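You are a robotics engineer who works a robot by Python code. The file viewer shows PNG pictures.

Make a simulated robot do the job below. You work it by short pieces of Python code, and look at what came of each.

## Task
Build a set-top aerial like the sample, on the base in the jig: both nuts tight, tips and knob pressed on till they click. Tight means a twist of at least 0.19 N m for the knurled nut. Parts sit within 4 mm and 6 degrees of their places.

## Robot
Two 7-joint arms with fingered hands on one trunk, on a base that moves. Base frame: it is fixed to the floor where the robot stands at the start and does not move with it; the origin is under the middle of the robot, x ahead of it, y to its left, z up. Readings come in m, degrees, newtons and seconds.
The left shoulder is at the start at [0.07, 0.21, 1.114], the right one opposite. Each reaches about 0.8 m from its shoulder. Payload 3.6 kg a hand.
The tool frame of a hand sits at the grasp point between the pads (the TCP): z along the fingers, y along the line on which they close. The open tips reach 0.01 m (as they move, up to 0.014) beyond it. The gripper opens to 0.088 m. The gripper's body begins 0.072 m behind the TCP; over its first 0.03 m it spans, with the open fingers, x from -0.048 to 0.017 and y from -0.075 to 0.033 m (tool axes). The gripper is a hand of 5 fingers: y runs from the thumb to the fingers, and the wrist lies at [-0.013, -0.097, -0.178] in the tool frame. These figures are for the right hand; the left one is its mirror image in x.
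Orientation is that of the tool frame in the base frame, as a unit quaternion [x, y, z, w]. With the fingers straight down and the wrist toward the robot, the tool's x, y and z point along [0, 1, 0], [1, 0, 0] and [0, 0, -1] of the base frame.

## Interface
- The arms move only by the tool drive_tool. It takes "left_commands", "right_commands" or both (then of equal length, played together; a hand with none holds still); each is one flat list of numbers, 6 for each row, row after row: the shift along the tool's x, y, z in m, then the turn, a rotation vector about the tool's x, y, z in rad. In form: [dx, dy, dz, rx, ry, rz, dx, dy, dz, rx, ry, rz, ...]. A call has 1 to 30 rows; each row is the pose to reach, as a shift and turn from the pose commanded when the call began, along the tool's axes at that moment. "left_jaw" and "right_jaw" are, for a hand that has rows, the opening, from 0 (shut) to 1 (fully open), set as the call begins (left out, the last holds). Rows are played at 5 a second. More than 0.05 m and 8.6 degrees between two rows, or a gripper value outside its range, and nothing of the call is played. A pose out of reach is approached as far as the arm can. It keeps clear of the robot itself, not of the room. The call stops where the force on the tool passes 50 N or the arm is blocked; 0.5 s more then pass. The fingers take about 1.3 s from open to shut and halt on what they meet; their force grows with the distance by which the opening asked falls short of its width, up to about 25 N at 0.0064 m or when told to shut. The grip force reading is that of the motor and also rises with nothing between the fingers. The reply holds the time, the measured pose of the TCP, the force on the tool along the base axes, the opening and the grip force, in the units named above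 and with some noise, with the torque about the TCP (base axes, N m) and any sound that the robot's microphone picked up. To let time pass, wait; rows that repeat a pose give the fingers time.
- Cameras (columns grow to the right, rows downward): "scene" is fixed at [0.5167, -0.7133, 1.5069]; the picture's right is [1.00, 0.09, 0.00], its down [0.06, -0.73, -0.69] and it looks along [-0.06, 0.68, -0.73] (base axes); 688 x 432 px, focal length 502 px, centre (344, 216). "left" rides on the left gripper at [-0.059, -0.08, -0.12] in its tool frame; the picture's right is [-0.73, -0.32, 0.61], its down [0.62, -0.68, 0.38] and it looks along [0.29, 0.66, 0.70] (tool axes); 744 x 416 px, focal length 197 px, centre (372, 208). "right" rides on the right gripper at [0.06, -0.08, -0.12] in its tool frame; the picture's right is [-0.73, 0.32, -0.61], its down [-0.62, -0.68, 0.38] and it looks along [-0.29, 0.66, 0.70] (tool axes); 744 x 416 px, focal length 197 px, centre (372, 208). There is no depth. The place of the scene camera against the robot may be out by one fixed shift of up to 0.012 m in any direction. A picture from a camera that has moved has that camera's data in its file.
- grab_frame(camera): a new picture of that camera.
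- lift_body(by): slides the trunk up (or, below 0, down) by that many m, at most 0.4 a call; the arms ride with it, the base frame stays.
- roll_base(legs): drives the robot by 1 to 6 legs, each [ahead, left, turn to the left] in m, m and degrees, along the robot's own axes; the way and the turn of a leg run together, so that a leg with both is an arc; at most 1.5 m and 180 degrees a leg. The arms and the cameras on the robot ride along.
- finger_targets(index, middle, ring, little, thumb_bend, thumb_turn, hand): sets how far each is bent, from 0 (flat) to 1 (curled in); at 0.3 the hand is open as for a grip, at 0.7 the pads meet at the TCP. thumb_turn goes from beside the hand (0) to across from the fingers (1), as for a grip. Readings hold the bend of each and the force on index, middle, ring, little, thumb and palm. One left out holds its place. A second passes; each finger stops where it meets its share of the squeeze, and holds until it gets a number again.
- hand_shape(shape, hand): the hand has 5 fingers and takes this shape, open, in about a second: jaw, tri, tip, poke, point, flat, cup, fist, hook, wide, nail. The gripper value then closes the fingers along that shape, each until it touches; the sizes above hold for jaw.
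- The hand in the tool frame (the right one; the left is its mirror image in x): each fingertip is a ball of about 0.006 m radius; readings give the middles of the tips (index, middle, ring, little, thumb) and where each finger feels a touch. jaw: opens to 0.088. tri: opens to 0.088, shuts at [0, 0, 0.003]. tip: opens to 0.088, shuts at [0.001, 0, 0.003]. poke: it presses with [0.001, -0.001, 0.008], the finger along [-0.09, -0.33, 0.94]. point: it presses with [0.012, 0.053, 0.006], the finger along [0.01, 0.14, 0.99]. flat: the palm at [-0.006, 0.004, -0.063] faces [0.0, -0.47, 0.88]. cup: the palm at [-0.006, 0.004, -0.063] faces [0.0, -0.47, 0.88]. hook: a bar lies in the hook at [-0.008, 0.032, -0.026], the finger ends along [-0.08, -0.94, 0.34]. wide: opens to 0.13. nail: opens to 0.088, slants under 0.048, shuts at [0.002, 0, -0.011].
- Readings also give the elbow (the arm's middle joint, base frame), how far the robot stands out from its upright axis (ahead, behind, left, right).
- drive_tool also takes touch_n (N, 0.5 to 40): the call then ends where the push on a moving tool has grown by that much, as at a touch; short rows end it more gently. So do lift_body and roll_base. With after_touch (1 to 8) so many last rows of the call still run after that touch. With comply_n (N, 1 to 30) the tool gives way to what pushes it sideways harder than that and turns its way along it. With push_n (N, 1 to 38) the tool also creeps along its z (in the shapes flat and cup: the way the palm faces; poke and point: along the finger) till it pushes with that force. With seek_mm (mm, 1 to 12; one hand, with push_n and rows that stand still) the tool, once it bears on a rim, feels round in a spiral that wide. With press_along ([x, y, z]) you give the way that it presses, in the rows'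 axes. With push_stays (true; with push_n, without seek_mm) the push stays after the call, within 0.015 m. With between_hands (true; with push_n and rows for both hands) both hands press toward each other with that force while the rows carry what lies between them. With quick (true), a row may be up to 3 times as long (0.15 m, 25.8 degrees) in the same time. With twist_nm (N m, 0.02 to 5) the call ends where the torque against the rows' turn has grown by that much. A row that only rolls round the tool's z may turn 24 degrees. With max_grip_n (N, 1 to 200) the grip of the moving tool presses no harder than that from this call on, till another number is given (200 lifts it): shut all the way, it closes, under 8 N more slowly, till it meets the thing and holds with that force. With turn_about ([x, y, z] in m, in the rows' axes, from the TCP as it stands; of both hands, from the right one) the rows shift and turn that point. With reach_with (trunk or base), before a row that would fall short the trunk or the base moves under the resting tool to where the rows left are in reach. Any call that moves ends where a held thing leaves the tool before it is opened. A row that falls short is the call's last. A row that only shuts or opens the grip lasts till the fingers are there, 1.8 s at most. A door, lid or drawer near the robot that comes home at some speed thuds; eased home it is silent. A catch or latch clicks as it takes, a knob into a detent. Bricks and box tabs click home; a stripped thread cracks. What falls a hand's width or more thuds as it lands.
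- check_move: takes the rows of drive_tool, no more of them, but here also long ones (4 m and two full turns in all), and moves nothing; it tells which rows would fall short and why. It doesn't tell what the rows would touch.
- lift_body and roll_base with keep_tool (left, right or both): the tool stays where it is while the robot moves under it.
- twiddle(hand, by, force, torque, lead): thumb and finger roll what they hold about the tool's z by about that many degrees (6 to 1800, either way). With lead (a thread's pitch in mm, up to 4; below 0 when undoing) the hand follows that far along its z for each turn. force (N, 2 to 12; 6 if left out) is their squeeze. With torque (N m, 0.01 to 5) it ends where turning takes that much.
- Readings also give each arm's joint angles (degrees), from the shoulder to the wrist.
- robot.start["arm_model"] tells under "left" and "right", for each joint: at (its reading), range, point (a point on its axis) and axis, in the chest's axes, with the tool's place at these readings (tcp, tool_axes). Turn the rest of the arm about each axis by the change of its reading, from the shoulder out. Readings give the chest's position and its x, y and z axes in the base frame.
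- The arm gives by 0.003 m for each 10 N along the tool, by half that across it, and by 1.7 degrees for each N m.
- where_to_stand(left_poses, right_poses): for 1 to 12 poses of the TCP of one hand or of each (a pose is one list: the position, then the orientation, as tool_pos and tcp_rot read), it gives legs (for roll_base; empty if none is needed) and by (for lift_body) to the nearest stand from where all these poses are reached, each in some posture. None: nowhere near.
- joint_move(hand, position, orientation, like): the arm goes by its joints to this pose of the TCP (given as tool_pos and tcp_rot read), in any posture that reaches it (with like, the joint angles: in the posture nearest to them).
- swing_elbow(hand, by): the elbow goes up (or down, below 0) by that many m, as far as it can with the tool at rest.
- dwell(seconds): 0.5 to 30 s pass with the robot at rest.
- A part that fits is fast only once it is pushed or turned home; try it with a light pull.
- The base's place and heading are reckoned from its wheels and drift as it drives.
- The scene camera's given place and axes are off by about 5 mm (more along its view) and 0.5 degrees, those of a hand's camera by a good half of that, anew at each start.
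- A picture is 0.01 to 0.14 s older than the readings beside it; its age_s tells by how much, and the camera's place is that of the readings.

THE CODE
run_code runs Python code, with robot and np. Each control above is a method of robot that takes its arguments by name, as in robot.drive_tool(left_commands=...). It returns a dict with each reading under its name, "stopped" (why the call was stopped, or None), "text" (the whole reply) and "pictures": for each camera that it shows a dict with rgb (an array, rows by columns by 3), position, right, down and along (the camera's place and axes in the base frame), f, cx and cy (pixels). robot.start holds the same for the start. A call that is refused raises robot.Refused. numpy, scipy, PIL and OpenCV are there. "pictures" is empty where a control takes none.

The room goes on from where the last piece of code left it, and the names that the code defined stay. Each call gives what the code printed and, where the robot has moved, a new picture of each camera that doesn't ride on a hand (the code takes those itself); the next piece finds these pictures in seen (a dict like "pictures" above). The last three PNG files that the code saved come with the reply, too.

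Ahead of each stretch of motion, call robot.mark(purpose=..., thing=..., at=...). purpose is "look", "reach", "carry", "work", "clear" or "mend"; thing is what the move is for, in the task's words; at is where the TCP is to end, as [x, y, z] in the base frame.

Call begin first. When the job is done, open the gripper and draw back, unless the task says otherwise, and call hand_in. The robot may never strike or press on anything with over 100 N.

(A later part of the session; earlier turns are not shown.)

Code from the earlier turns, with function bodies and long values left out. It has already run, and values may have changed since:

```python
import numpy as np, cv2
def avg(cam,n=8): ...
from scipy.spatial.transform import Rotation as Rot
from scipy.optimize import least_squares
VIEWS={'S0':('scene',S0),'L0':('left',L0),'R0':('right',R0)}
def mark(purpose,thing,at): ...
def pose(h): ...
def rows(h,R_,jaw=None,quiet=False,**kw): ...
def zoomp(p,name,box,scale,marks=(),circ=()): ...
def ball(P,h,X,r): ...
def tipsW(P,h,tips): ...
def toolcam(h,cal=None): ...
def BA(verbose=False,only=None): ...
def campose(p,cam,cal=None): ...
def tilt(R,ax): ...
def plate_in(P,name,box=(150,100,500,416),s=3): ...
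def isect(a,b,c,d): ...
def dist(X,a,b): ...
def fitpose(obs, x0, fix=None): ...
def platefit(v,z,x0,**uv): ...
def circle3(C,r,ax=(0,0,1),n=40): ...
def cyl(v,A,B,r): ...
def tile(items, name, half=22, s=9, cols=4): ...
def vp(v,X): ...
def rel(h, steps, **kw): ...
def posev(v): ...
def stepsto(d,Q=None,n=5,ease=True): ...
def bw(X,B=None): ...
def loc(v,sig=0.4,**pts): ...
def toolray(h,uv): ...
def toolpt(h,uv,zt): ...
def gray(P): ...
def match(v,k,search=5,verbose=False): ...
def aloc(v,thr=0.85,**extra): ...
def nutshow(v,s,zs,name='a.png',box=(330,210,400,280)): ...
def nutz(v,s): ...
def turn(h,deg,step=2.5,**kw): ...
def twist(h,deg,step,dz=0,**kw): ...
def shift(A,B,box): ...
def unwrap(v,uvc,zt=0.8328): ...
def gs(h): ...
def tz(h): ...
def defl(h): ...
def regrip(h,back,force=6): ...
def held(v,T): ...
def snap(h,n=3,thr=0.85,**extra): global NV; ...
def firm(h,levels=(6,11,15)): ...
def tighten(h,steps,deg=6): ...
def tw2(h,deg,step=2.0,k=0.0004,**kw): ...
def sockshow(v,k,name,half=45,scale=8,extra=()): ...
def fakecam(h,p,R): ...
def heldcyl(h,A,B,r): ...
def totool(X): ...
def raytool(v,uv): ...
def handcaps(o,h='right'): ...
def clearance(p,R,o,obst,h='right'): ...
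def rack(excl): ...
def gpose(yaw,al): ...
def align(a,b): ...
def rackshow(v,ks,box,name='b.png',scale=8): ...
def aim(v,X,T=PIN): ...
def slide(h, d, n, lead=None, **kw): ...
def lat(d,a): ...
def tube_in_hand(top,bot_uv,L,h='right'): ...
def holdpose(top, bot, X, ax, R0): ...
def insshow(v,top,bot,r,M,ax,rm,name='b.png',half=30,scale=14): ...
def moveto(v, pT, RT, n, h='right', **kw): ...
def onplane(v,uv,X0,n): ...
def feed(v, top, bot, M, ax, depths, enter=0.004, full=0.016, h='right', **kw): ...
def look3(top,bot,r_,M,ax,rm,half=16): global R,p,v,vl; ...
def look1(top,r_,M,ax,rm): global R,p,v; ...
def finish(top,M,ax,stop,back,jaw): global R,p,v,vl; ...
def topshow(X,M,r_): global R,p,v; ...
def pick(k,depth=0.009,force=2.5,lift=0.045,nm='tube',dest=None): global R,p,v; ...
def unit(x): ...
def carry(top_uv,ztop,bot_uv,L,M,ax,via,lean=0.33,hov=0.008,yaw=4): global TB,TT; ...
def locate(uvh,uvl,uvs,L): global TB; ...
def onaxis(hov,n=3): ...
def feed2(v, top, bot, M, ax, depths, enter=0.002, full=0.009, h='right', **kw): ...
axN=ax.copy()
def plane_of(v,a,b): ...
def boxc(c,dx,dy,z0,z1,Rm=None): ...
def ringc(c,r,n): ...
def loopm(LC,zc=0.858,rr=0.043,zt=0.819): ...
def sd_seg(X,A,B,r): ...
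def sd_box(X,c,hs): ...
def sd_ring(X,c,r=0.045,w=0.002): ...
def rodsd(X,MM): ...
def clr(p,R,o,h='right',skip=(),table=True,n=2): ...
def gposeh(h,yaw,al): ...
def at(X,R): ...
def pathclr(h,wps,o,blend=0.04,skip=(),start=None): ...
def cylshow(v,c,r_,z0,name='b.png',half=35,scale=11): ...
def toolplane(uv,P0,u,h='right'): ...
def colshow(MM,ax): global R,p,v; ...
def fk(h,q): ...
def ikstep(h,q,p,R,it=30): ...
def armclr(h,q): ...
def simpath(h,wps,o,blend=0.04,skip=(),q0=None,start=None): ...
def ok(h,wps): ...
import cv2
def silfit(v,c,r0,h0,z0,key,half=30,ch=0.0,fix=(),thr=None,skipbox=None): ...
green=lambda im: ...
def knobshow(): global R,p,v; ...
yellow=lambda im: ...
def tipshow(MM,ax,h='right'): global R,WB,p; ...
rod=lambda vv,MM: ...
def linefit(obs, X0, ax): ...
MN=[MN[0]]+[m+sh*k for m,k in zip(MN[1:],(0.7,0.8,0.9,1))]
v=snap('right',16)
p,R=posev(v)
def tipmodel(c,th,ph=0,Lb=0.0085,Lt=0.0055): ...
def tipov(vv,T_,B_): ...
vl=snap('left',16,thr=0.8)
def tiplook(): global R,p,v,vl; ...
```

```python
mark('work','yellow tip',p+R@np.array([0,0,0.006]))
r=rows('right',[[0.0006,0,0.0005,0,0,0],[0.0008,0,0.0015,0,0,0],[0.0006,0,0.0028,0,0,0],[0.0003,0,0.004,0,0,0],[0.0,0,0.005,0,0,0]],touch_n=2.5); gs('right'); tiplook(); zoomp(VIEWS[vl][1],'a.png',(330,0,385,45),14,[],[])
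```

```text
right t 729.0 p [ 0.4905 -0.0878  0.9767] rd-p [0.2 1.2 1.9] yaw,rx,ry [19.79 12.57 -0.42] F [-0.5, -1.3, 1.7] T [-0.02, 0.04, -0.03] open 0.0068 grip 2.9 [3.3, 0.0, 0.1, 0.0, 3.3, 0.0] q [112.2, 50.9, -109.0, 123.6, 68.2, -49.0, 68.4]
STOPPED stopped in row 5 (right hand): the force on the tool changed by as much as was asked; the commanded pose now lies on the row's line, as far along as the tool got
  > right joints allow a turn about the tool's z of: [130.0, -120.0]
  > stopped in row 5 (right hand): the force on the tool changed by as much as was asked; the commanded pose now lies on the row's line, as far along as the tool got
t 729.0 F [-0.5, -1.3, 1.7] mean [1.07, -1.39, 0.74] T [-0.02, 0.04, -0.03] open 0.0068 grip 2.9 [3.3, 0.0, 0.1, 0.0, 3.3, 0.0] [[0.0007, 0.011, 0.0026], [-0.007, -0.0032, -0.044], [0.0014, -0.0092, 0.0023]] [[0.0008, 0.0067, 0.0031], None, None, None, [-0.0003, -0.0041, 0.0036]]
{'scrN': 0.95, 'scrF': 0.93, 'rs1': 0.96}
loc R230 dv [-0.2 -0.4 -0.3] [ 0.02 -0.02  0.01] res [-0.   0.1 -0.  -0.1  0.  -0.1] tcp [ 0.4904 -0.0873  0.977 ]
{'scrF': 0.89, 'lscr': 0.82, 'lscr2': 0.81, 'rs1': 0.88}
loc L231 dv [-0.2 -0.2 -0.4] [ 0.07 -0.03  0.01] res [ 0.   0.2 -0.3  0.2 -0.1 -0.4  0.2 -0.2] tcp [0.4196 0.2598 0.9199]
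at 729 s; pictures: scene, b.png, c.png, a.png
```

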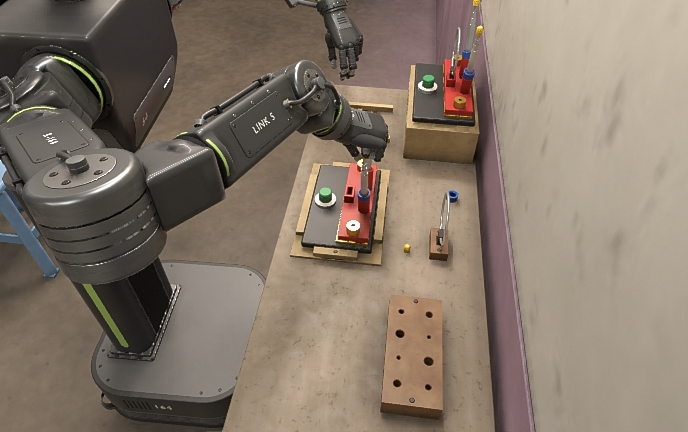

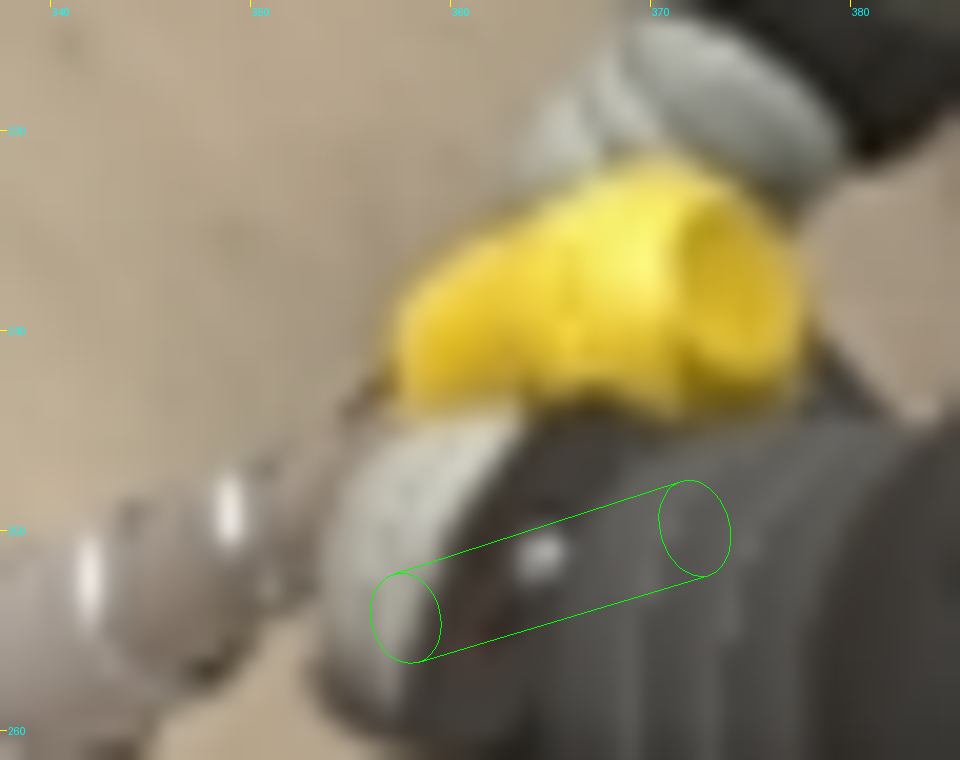

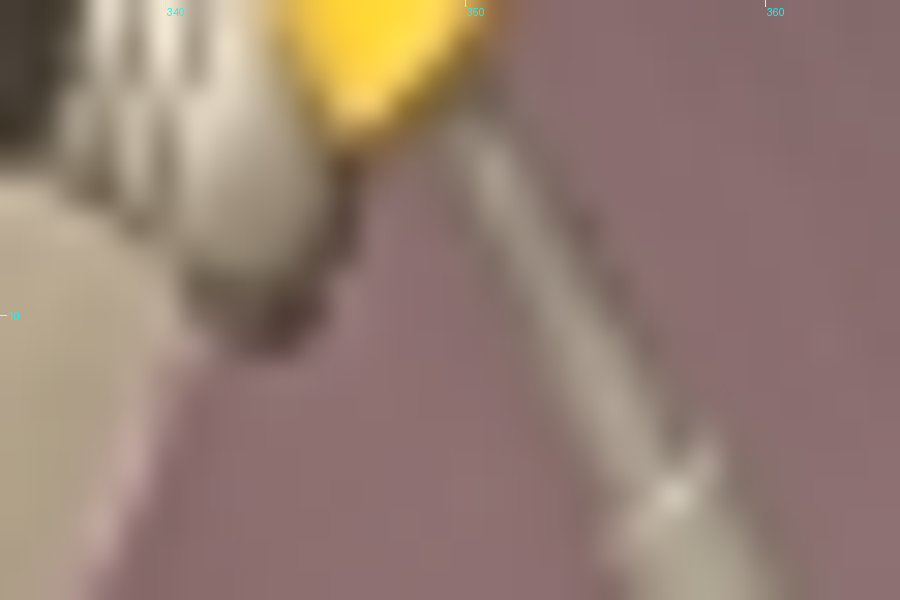

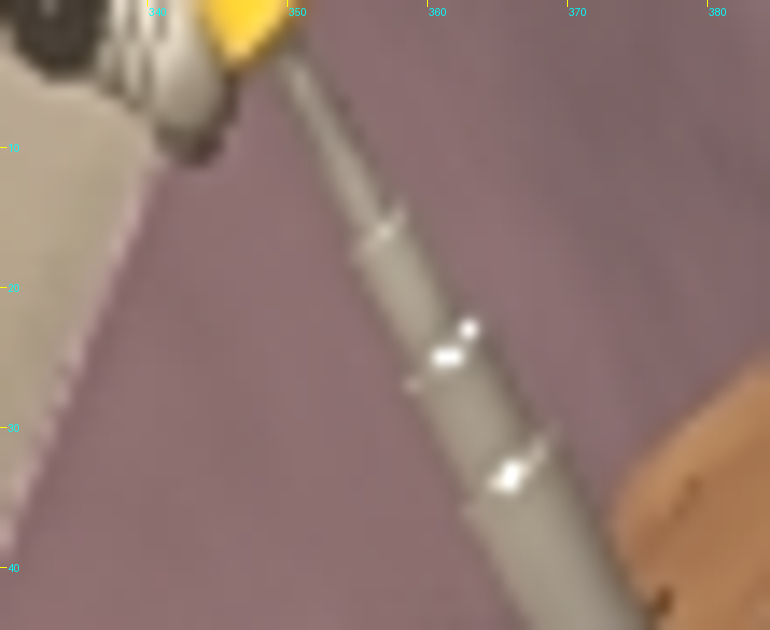

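```python
r=rows('right',[[-0.0015,0,0.0002,0,0,0],[-0.003,0,0.0006,0,0,0],[-0.0042,0,0.0013,0,0,0],[-0.0045,0,0.0022,0,0,0],[-0.0045,0,0.003,0,0,0],[-0.0045,0,0.003,0,0,0],[-0.0045,0,0.003,0,0,0]],jaw=0,max_grip_n=5); gs('right'); tiplook(); zoomp(VIEWS[vl][1],'a.png',(330,0,385,45),14,[],[])
```

```text
right t 730.4 p [ 0.4914 -0.0898  0.9735] rd-p [-0.3 -0.2  3.2] yaw,rx,ry [19.92 12.76 -0.5 ] F [-0.5, -1.8, 4.4] T [0.03, 0.02, -0.02] open 0.0046 grip 5.3 [5.2, 0.0, 0.0, 0.0, 5.4, 0.0] q [111.8, 51.3, -109.2, 123.5, 67.9, -48.6, 67.9]
  > right joints allow a turn about the tool's z of: [130.0, -120.0]
t 730.4 F [-0.5, -1.8, 4.4] mean [-0.14, -0.82, 3.8] T [0.03, 0.02, -0.02] open 0.0046 grip 5.3 [5.2, 0.0, 0.0, 0.0, 5.4, 0.0] [[0.0008, 0.0103, 0.0041], [-0.0071, -0.0019, -0.0478], [0.0015, -0.0084, 0.0032]] [[0.0018, 0.007, 0.0038], None, None, None, [0.0007, -0.0036, 0.0037]]
{'scrN': 0.94, 'scrF': 0.92, 'rs1': 0.97}
loc R232 dv [ 0.9  0.3 -0.8] [-0.03  0.04 -0.02] res [ 0.   0.4  0.1 -0.2  0.1 -0.2] tcp [ 0.4912 -0.0909  0.9742]
{'scrF': 0.89, 'lscr2': 0.81, 'rs1': 0.86}
loc L233 dv [-0.  -0.4  0.2] [0.02 0.03 0.1 ] res [-0.3 -0.  -0.4 -0.5  4.3  0.3] tcp [0.4195 0.2594 0.9195]
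at 730 s; pictures: scene, b.png, c.png, a.png
```

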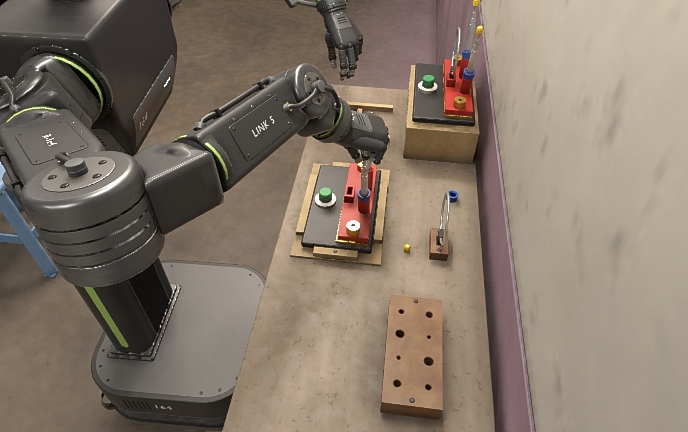

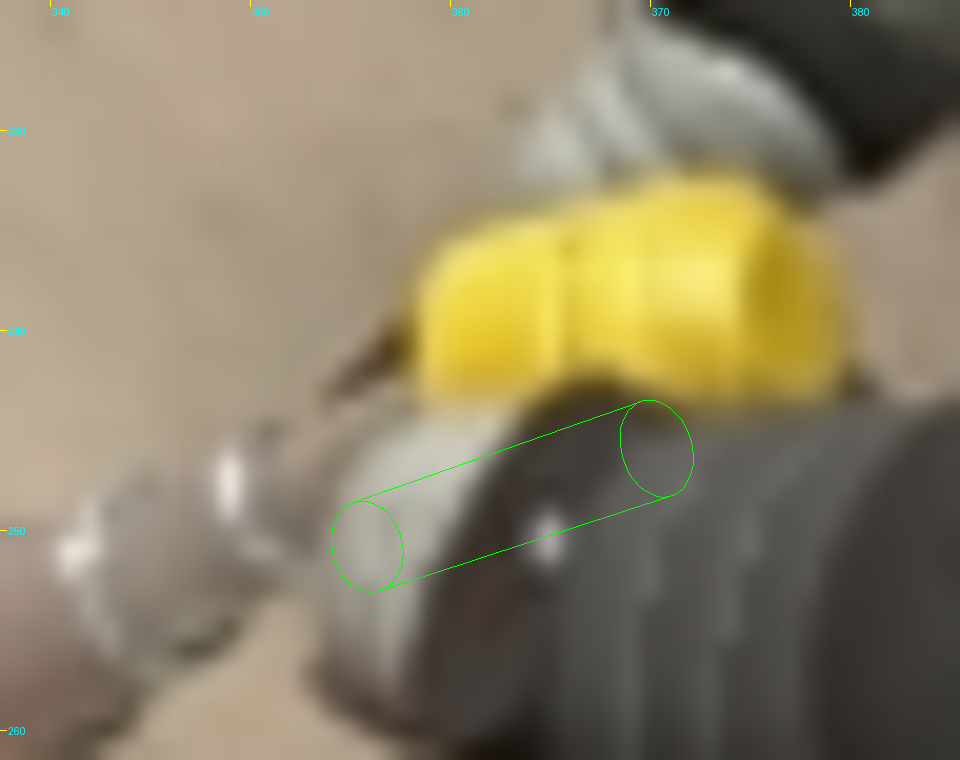

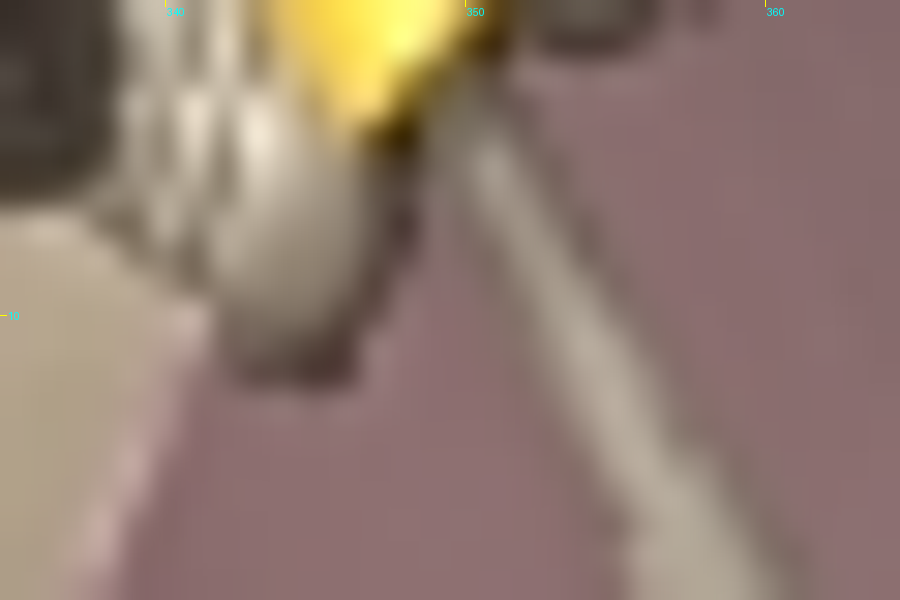

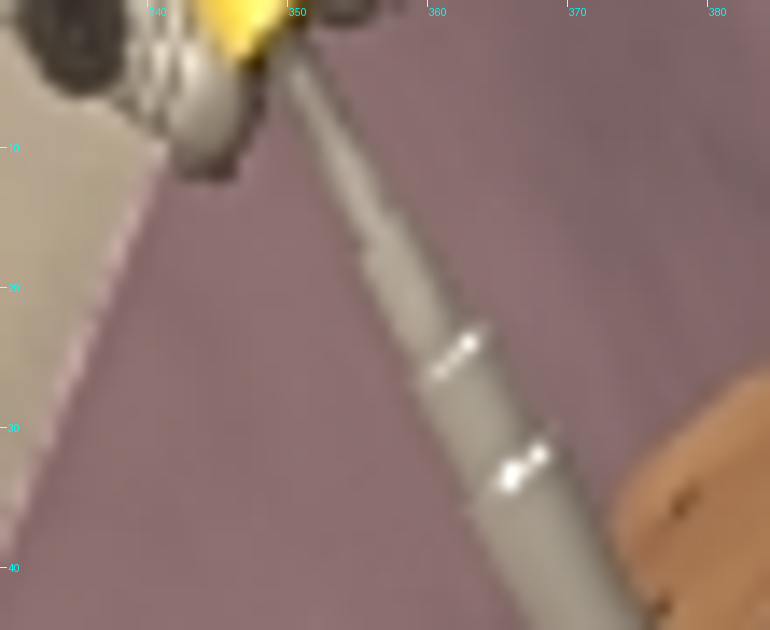

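```python
mark('mend','yellow tip',p)
r=rows('right',[[-0.0003,0,-0.001,0,0,0]]+[[-0.0007,0,-0.002,0,0,0]]*3,jaw=0,max_grip_n=2.8); gs('right'); tiplook(); zoomp(VIEWS[v][1],'a.png',(270,215,390,295),8,[],rod(v,MN)+cyl(v,MN[1],MN[0],0.006))
```

```text
right t 731.5 p [ 0.4917 -0.0918  0.9754] rd-p [-0.2  0.8  2. ] yaw,rx,ry [19.82 12.64 -0.45] F [0.6, 0.0, 0.6] T [0.0, 0.01, -0.03] open 0.0072 grip 2.9 [3.3, 0.0, 0.0, 0.0, 3.5, 0.0] q [111.9, 51.5, -109.1, 123.5, 68.2, -48.7, 67.6]
  > right joints allow a turn about the tool's z of: [130.0, -110.0]
t 731.5 F [0.6, 0.0, 0.6] mean [0.17, -0.54, 1.8] T [0.0, 0.01, -0.03] open 0.0072 grip 2.9 [3.3, 0.0, 0.0, 0.0, 3.5, 0.0] [[0.0004, 0.0097, 0.0034], [-0.0071, -0.0036, -0.0452], [-0.0004, -0.0093, 0.0029]] [[0.001, 0.0065, 0.0027], None, None, None, [0.0004, -0.0042, 0.0025]]
{'scrN': 0.96, 'scrF': 0.91, 'rs1': 0.97}
loc R234 dv [-0.2  0.3 -0.2] [-0.01 -0.04  0.01] res [ 0.1  0.4  0.  -0.2 -0.3 -0.2] tcp [ 0.4913 -0.0919  0.9753]
{'scrF': 0.89, 'lscr': 0.81, 'rs1': 0.86}
loc L235 dv [-0.1 -0.1 -0.5] [ 0.07 -0.01  0.01] res [ 0.   0.1 -0.4  0.2  0.3 -0.4] tcp [0.4195 0.2599 0.92  ]
at 732 s; pictures: scene, b.png, c.png, a.png
```

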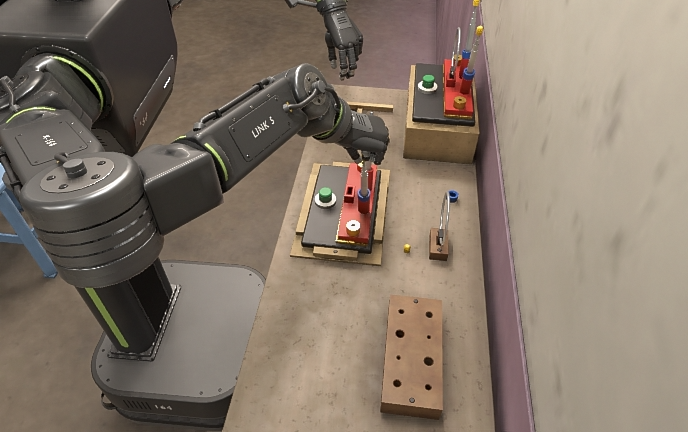

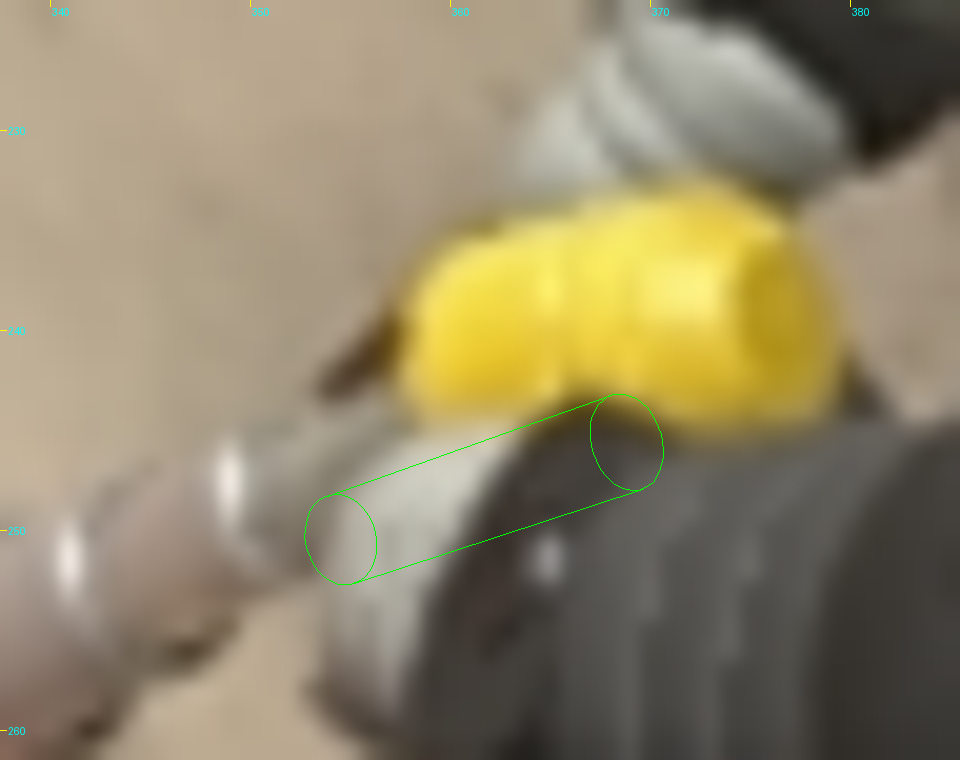

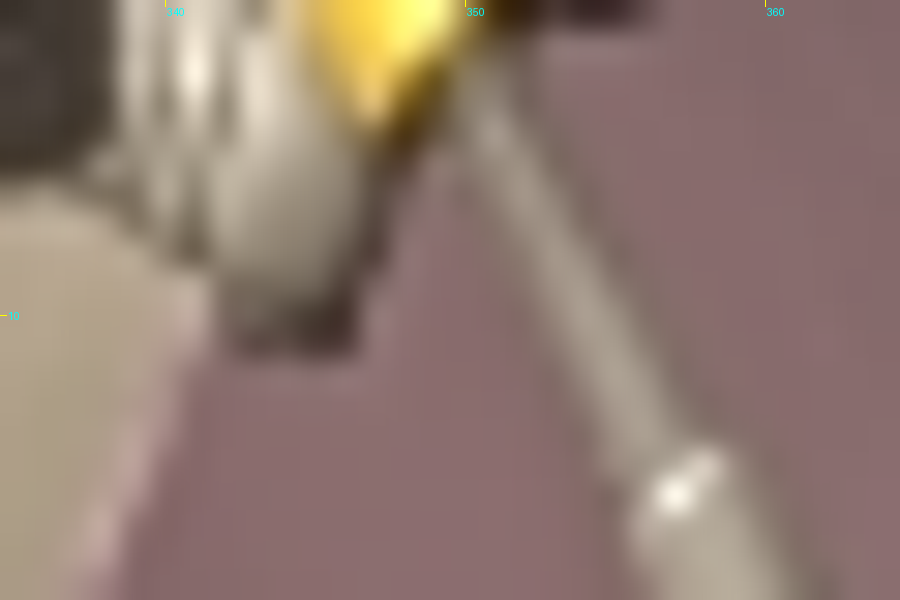

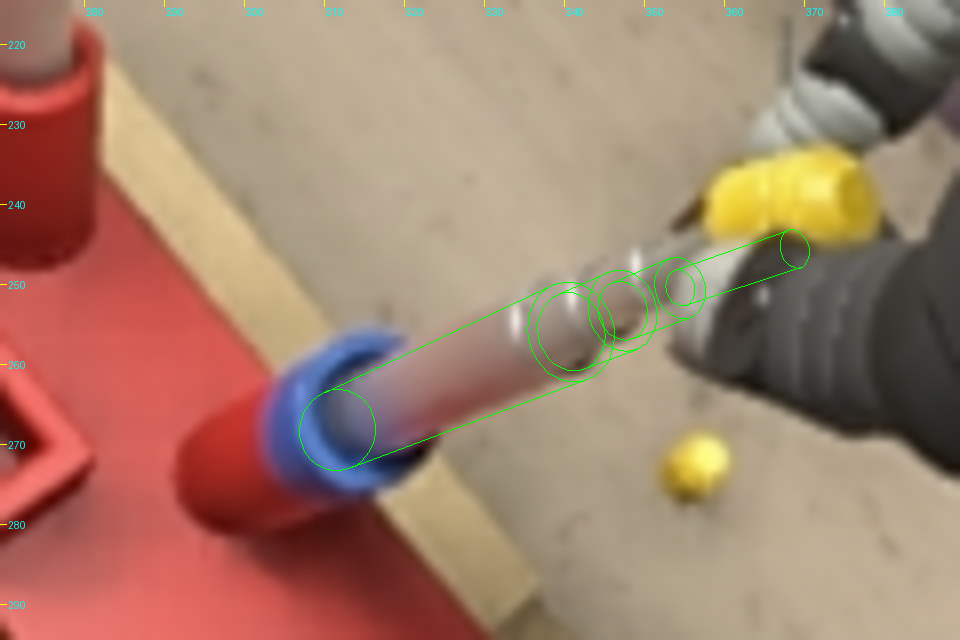

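```python
def tippts(x):
    u=Rot.from_rotvec([x[3],x[4],0]).apply([0,0,1.]); B=np.array(x[:3])
    return B,u,np.vstack([circle3(B-u*s,r_,u) for s,r_ in ((0,0.0056),(0.008,0.0056),(0.0118,0.0056),(0.0135,0.0048),(0.0146,0.0036))])
def contour(vv,c,key,half,thr):
    P=VIEWS[vv][1]; x0,y0=int(c[0]-half),max(0,int(c[1]-half)); s=6
    im=cv2.resize(P['rgb'][y0:y0+2*half,x0:x0+2*half].astype(np.float32),None,fx=s,fy=s,interpolation=cv2.INTER_CUBIC)
    m=(key(im)>thr).astype(np.uint8); cs,_=cv2.findContours(m,cv2.RETR_EXTERNAL,cv2.CHAIN_APPROX_NONE); C=max(cs,key=len)[:,0,:]
    return ((C+0.5)/s+[x0,y0])[::3]
ylin=lambda im:(im[...,0]+im[...,1])/2-im[...,2]
def tipfit(vv,x0,vmax,topc=None,y0=0.0033,name='b.png',thr=85,h='right'):
    VIEWS['_t']=(h,toolcam(h)); C=contour(vv,(368 if h=='right' else 376,240),ylin,18,thr); C=C[C[:,1]<vmax]
    def f_(x):
        B,u,X=tippts(x); H=cv2.convexHull(np.array(vp('_t',X),np.float32))
        e=[cv2.pointPolygonTest(H,(float(a),float(b)),True) for a,b in C]
        if topc is not None: e+=list(3*(vp('_t',B-0.0146*u)-topc))
        return np.r_[e,(B[1]-u[1]*(B[2]-0.003)-y0)/0.0004,x[3]/0.03]
    st=np.array([1e-4,1e-4,1e-4,1e-2,1e-2])
    s_=least_squares(f_,x0,x_scale=st,loss='soft_l1',f_scale=0.5,jac=lambda x:np.array([(f_(x+e*st)-f_(x-e*st))/(2*st@e) for e in np.eye(5)]).T)
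    B,u,X=tippts(s_.x); H=cv2.convexHull(np.array(vp('_t',X),np.float32))[:,0,:]
    zoomp(VIEWS[vv][1],name,(338,224,386,262) if h=='right' else (358,224,406,262),20,C[::4],[np.vstack([H,H[:1]]),vp('_t',circle3(B-0.0146*u,0.0036,u)),vp('_t',circle3(B-0.008*u,0.0056,u))])
    print(vv,'B',np.round(B*1000,1),'tilt x,y',np.round(np.degrees(s_.x[3:]),1),'rms',np.sqrt(np.mean(s_.fun**2)).round(2)); return B,u
B_,u_=tipfit(v,[0.002,0.0035,0.007,0,0.25],242.5,(376.6,239.0))
tipfit('R230',[0.0,0.0035,0.008,0,0.0],242,(374.3,238.0),name='a.png'); tipfit('R217',[0.0,0.0035,0.011,0,0.0],242,(370.2,238.9),name='c.png')
```

```text
R234 B [0.9 3.2 7.4] tilt x,y [ 0.7 11.9] rms 0.37
R230 B [0.2 3.3 7.9] tilt x,y [0.4 0. ] rms 0.2
R217 B [ 1.8  3.4 11.9] tilt x,y [-0.4  3.1] rms 0.29
at 732 s; pictures: b.png, a.png, c.png
```

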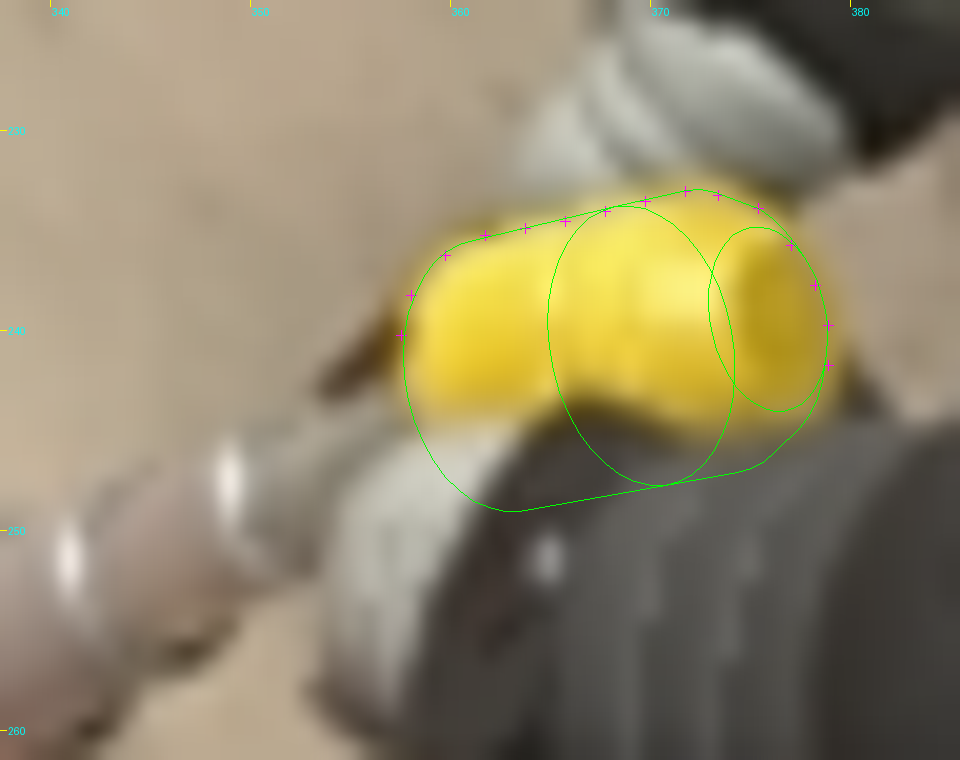

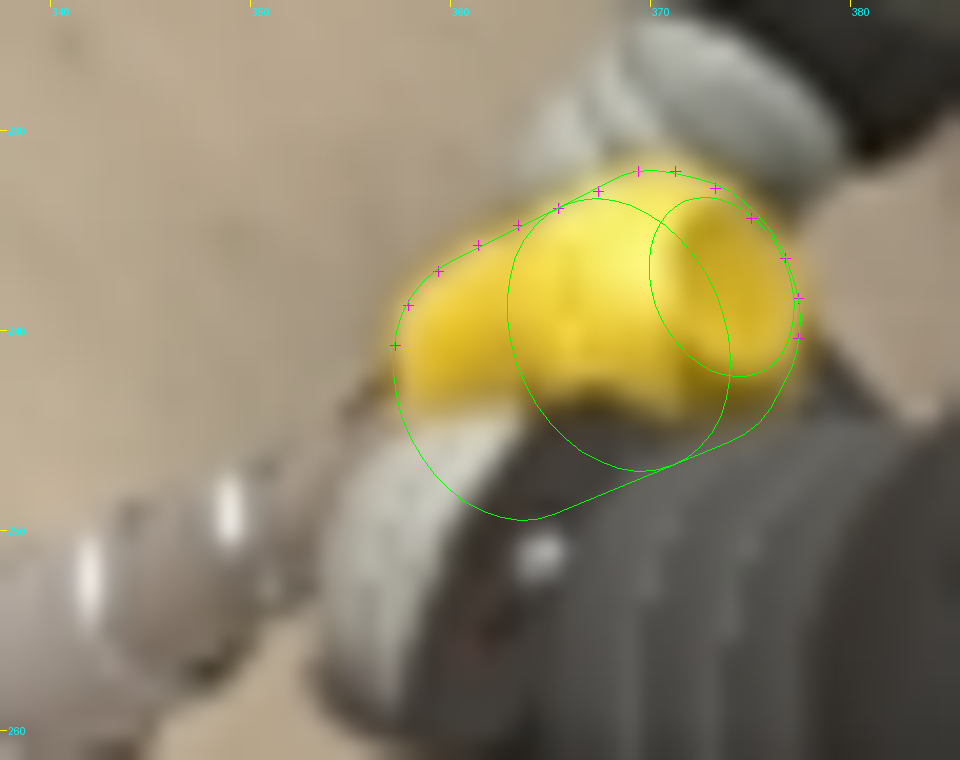

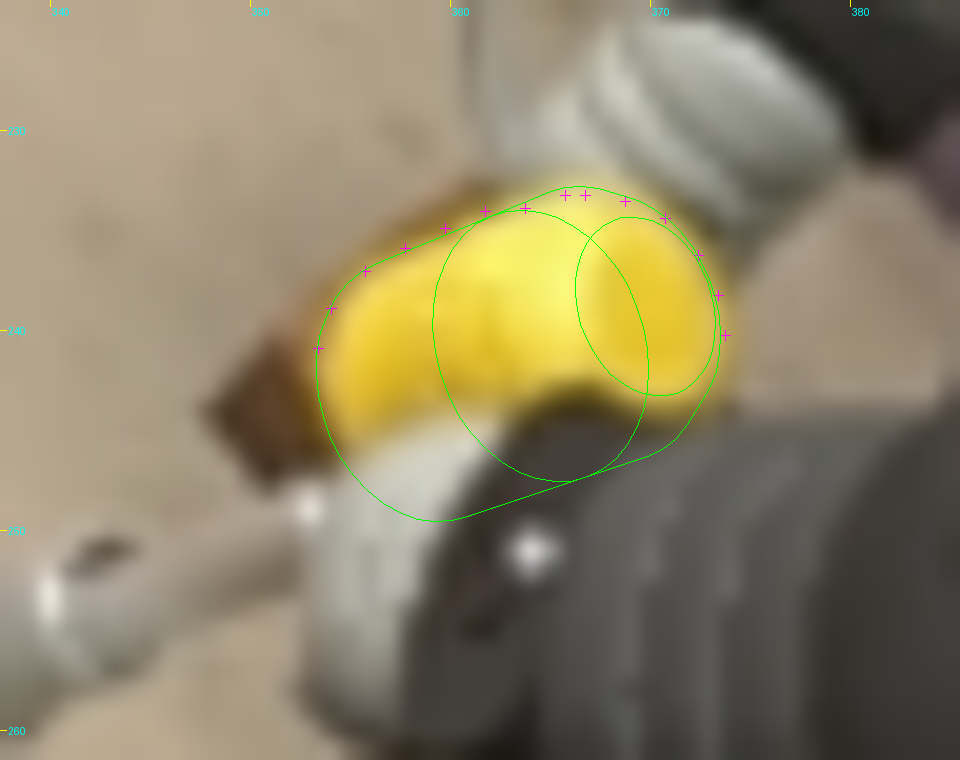

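```python
ph=np.radians(-14)
r=rows('right',[[0,0,0.0005*k,0,ph*k,0] for k in (0.12,0.35,0.62,0.86,1,1,1)],turn_about=[0.001,0.0012,0.006]); gs('right'); tiplook()
B_,u_=tipfit(v,[0.001,0.0035,0.007,0,0.2],242.5,None,name='a.png'); print('depth',(MN[4]-(p+R@B_))@axN,'axis',-R@u_,'lat',lat(p+R@B_-MN[4],axN))
```

```text
right t 733.6 p [ 0.4904 -0.0898  0.9742] rd-p [2.  0.  2.6] yaw,rx,ry [19.54 -0.59 -5.53] F [-0.1, -0.6, 1.6] T [-0.01, 0.0, -0.01] open 0.0075 grip 2.4 [2.7, 0.0, 0.0, 0.0, 2.8, 0.0] q [114.8, 44.4, -110.2, 125.3, 61.8, -61.0, 71.3]
  > right joints allow a turn about the tool's z of: [120.0, -130.0]
t 733.6 F [-0.1, -0.6, 1.6] mean [-0.2, -0.88, 1.55] T [-0.01, 0.0, -0.01] open 0.0075 grip 2.4 [2.7, 0.0, 0.0, 0.0, 2.8, 0.0] [[0.0006, 0.0112, 0.0034], [-0.0071, -0.0036, -0.0452], [0.0, -0.0085, 0.0023]] [[0.0003, 0.0073, 0.0033], None, None, None, [-0.0001, -0.0039, 0.003]]
{'scrN': 0.94, 'scrF': 0.94, 'lscr2': 0.9, 'rs1': 0.96, 'rs2': 0.96}
loc R236 dv [ 0.3  0.1 -0.1] [-0.06  0.04  0.04] res [ 0.2 -0.   0.  -0.  -0.1 -0.1 -0.1 -0.1 -0.1  0.4] tcp [ 0.4904 -0.0903  0.9745]
{'scrF': 0.89, 'lscr': 0.83, 'rs1': 0.87}
loc L237 dv [-0.  -0.4  0.2] [0.   0.03 0.08] res [-0.2 -0.1 -0.5 -0.3  4.2  0.3] tcp [0.4197 0.2598 0.9194]
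R236 B [0.3 3.9 7.1] tilt x,y [-6.6 14.4] rms 0.61
depth 0.0033274576993517664 axis [-0.1167 -0.2614  0.9581] lat [-0.0007  0.0044  0.001 ]
at 734 s; pictures: scene, b.png, c.png, a.png
```

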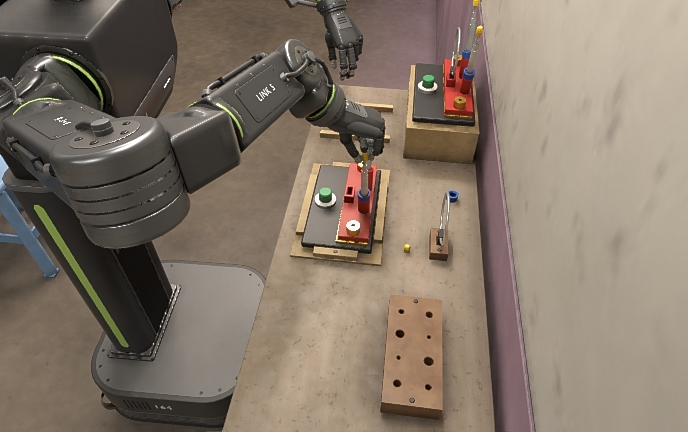

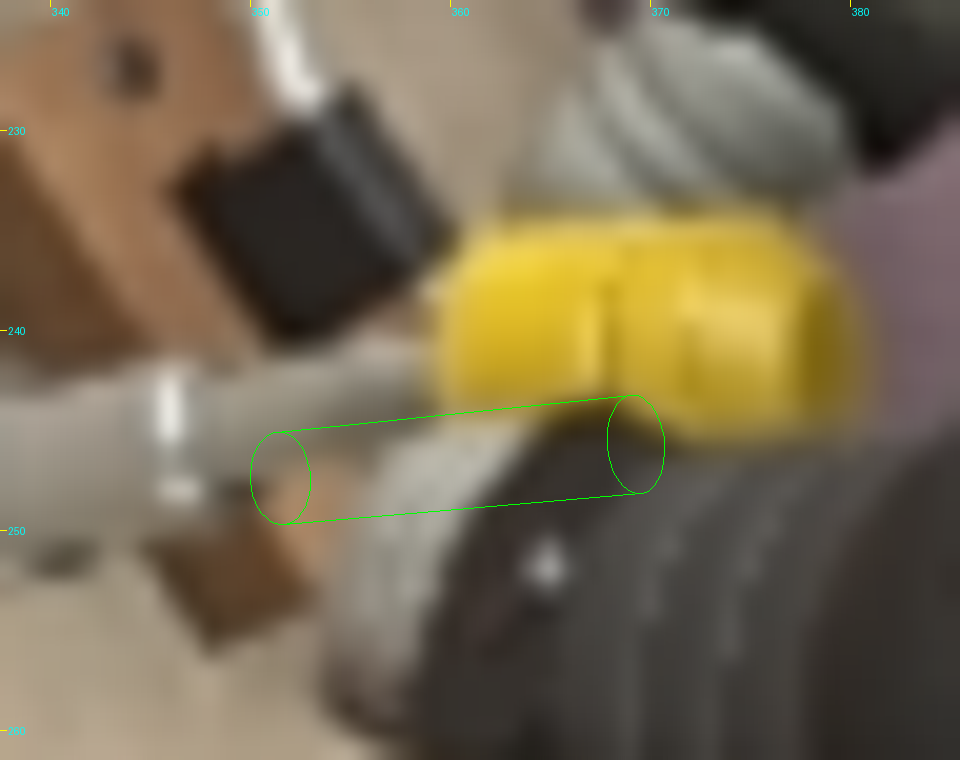

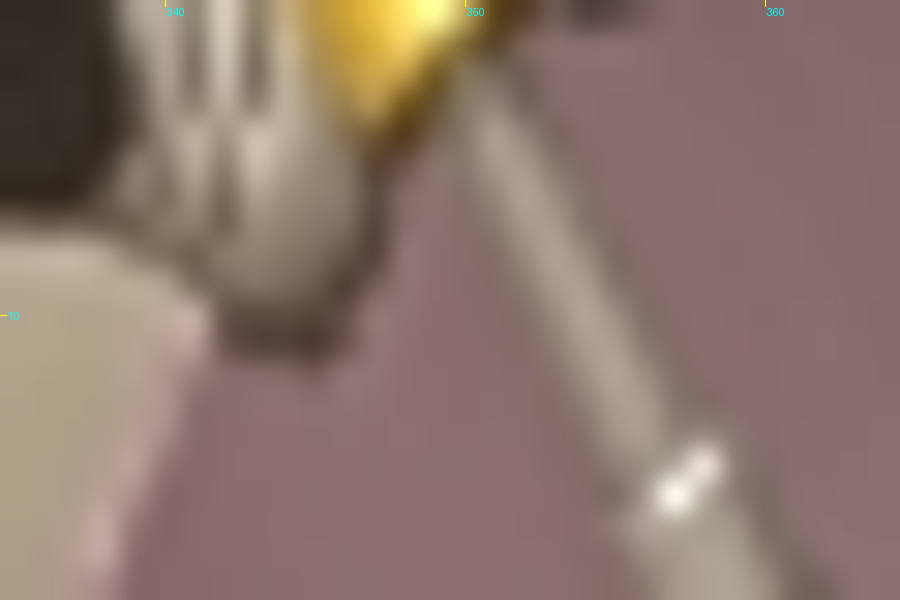

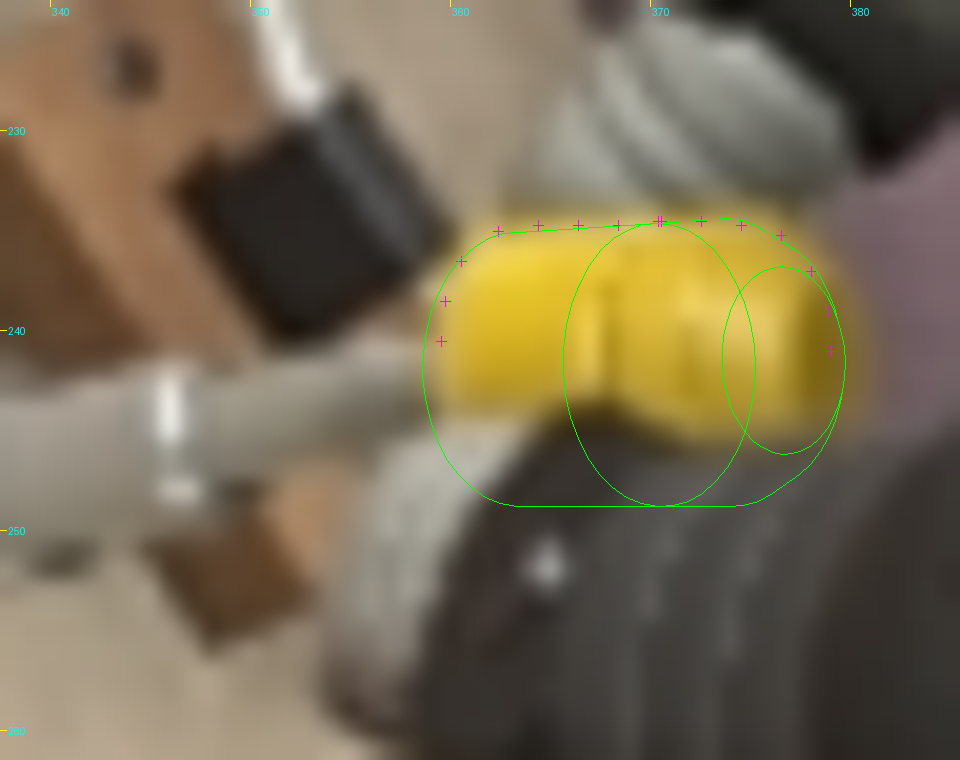

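```python
def tippts(x):
    u=Rot.from_rotvec([x[3],x[4],0]).apply([0,0,1.]); B=np.array(x[:3])
    return B,u,np.vstack([circle3(B-u*s,r_,u) for s,r_ in ((0,0.0057),(0.008,0.0057),(0.0118,0.0058),(0.0135,0.0048),(0.0146,0.0034))])
B_,u_=tipfit(v,[0.002,0.0035,0.006,0,0.42],242.5,(378.0,241.3),name='a.png',thr=62); print('depth',(MN[4]-(p+R@B_))@axN,'axis',-R@u_,'lat',lat(p+R@B_-MN[4],axN))
# rod top from both hand cameras
top=linefit([(v,(357,243.5)),(vl,(351.6,4.0))],MN[4]-0.005*axN,axN); t3=linefit([(v,(348.3,245.2)),(vl,(357.6,15.3))],MN[3],axN)
print('rod in tool',R.T@(top-p),R.T@(t3-p), 'dir',R.T@unit(MN[0]-top))
print('rod-mouth',R.T@lat(top-(p+R@B_),axN))
VIEWS['S']=('scene',avg('scene',16)); P=dict(VIEWS['S'][1]); P['rgb']=(255*(P['rgb']/255.)**0.7).astype(np.uint8)
zoomp(P,'b.png',(348,138,380,180),20,[vp('S',p+R@B_),vp('S',p+R@(B_-0.0146*u_))],[])
```

```text
R236 B [1.1 3.5 6.7] tilt x,y [-0.7 20.8] rms 0.25
depth 0.0031595253361714724 axis [ 0.0165 -0.3293  0.9441] lat [-0.0014  0.0051  0.0011]
shift [-1.63  4.95  1.09] res [-0. -0.  0.]
shift [-1.05  3.6   0.79] res [0. 0. 0.]
rod in tool [0.0015 0.0032 0.0085] [0.0049 0.0029 0.0225] dir [ 0.2162 -0.01    0.9763]
rod-mouth [-0.0001 -0.0003  0.    ]
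at 734 s; pictures: a.png, b.png
```

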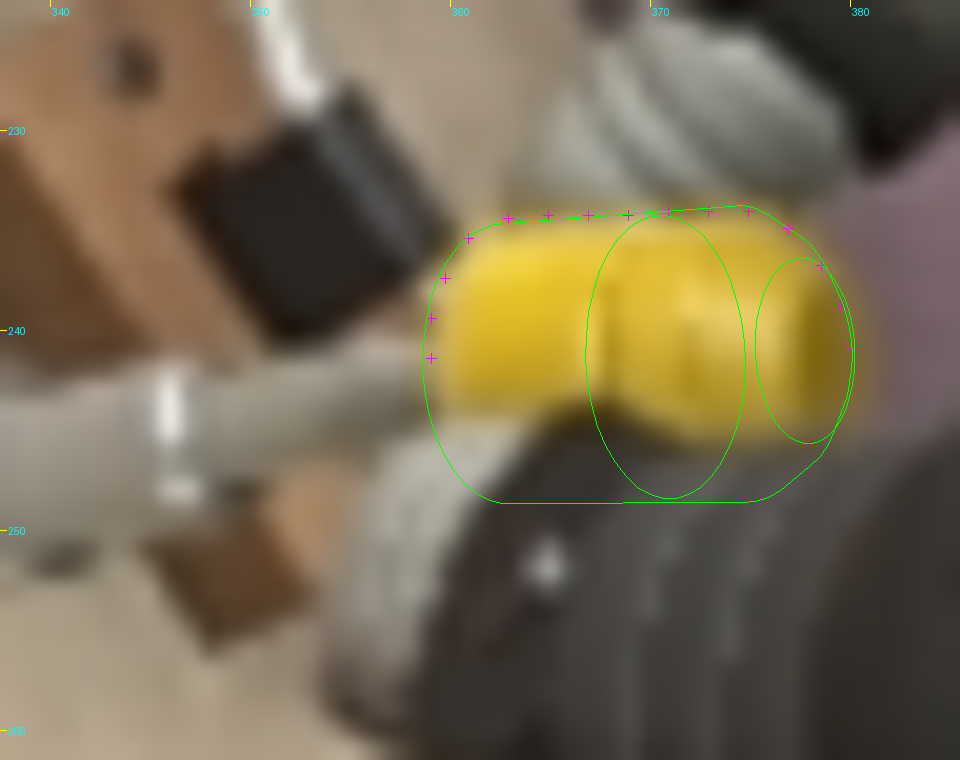

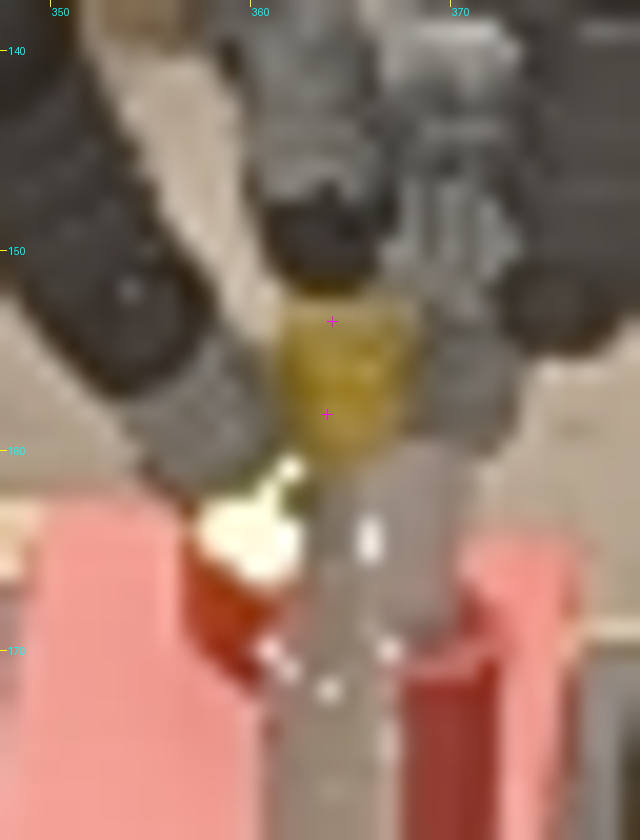

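```python
dr=np.array([0.2162,-0.01,0.9763]); ph=np.radians(-8)
r=rows('right',[list(-dr*s)+[0,ph*k,0] for s,k in ((0.0012,0),(0.0023,0),(0.0025,0.35),(0.0025,0.75),(0.0025,1),(0.0025,1),(0.0025,1))],turn_about=[0.0013,0.0012,0.006]); gs('right'); tiplook()
B_,u_=tipfit(v,[0.001,0.0035,0.007,0,0.36],242.5,None,name='a.png',thr=62); print('depth',(MN[4]-(p+R@B_))@axN,'axis',-R@u_,'lat',lat(p+R@B_-MN[4],axN))
```

```text
right t 735.1 p [ 0.4901 -0.0902  0.9768] rd-p [1.5 0.3 1. ] yaw,rx,ry [19.45 -8.18 -8.  ] F [1.0, -1.3, -0.1] T [0.0, -0.02, -0.01] open 0.0074 grip 2.3 [2.5, 0.0, 0.0, 0.1, 2.6, 0.0] q [117.7, 39.3, -112.2, 125.6, 60.4, -67.4, 73.0]
  > right joints allow a turn about the tool's z of: [110.0, -130.0]
t 735.1 F [1.0, -1.3, -0.1] mean [-0.06, -0.29, -0.19] T [0.0, -0.02, -0.01] open 0.0074 grip 2.3 [2.5, 0.0, 0.0, 0.1, 2.6, 0.0] [[0.0006, 0.0112, 0.0034], [-0.0071, -0.0036, -0.0452], [0.0009, -0.0087, 0.0032]] [[0.0008, 0.007, 0.0032], None, None, None, [0.0009, -0.0037, 0.0026]]
{'scrN': 0.94, 'scrF': 0.95, 'lscr2': 0.89, 'rs1': 0.95, 'rs2': 0.96}
loc R238 dv [-0.3 -0.1  0.6] [-0.04  0.03  0.05] res [ 0.1 -0.1  0.1  0.2 -0.1 -0.4 -0.2 -0.2 -0.1  0.6] tcp [ 0.4905 -0.0902  0.9762]
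{'scrF': 0.9, 'lscr': 0.8, 'rs1': 0.89}
loc L239 dv [-0.1 -0.2 -0.2] [ 0.06 -0.    0.01] res [-0.1  0.1  0.  -0.2  0.  -0.1] tcp [0.4196 0.2601 0.9197]
R238 B [2.1 3.3 6.9] tilt x,y [-0.  31.8] rms 0.1
depth 0.001940882917688675 axis [ 0.0463 -0.3717  0.9272] lat [-0.0015  0.0054  0.0012]
at 735 s; pictures: scene, b.png, c.png, a.png
```

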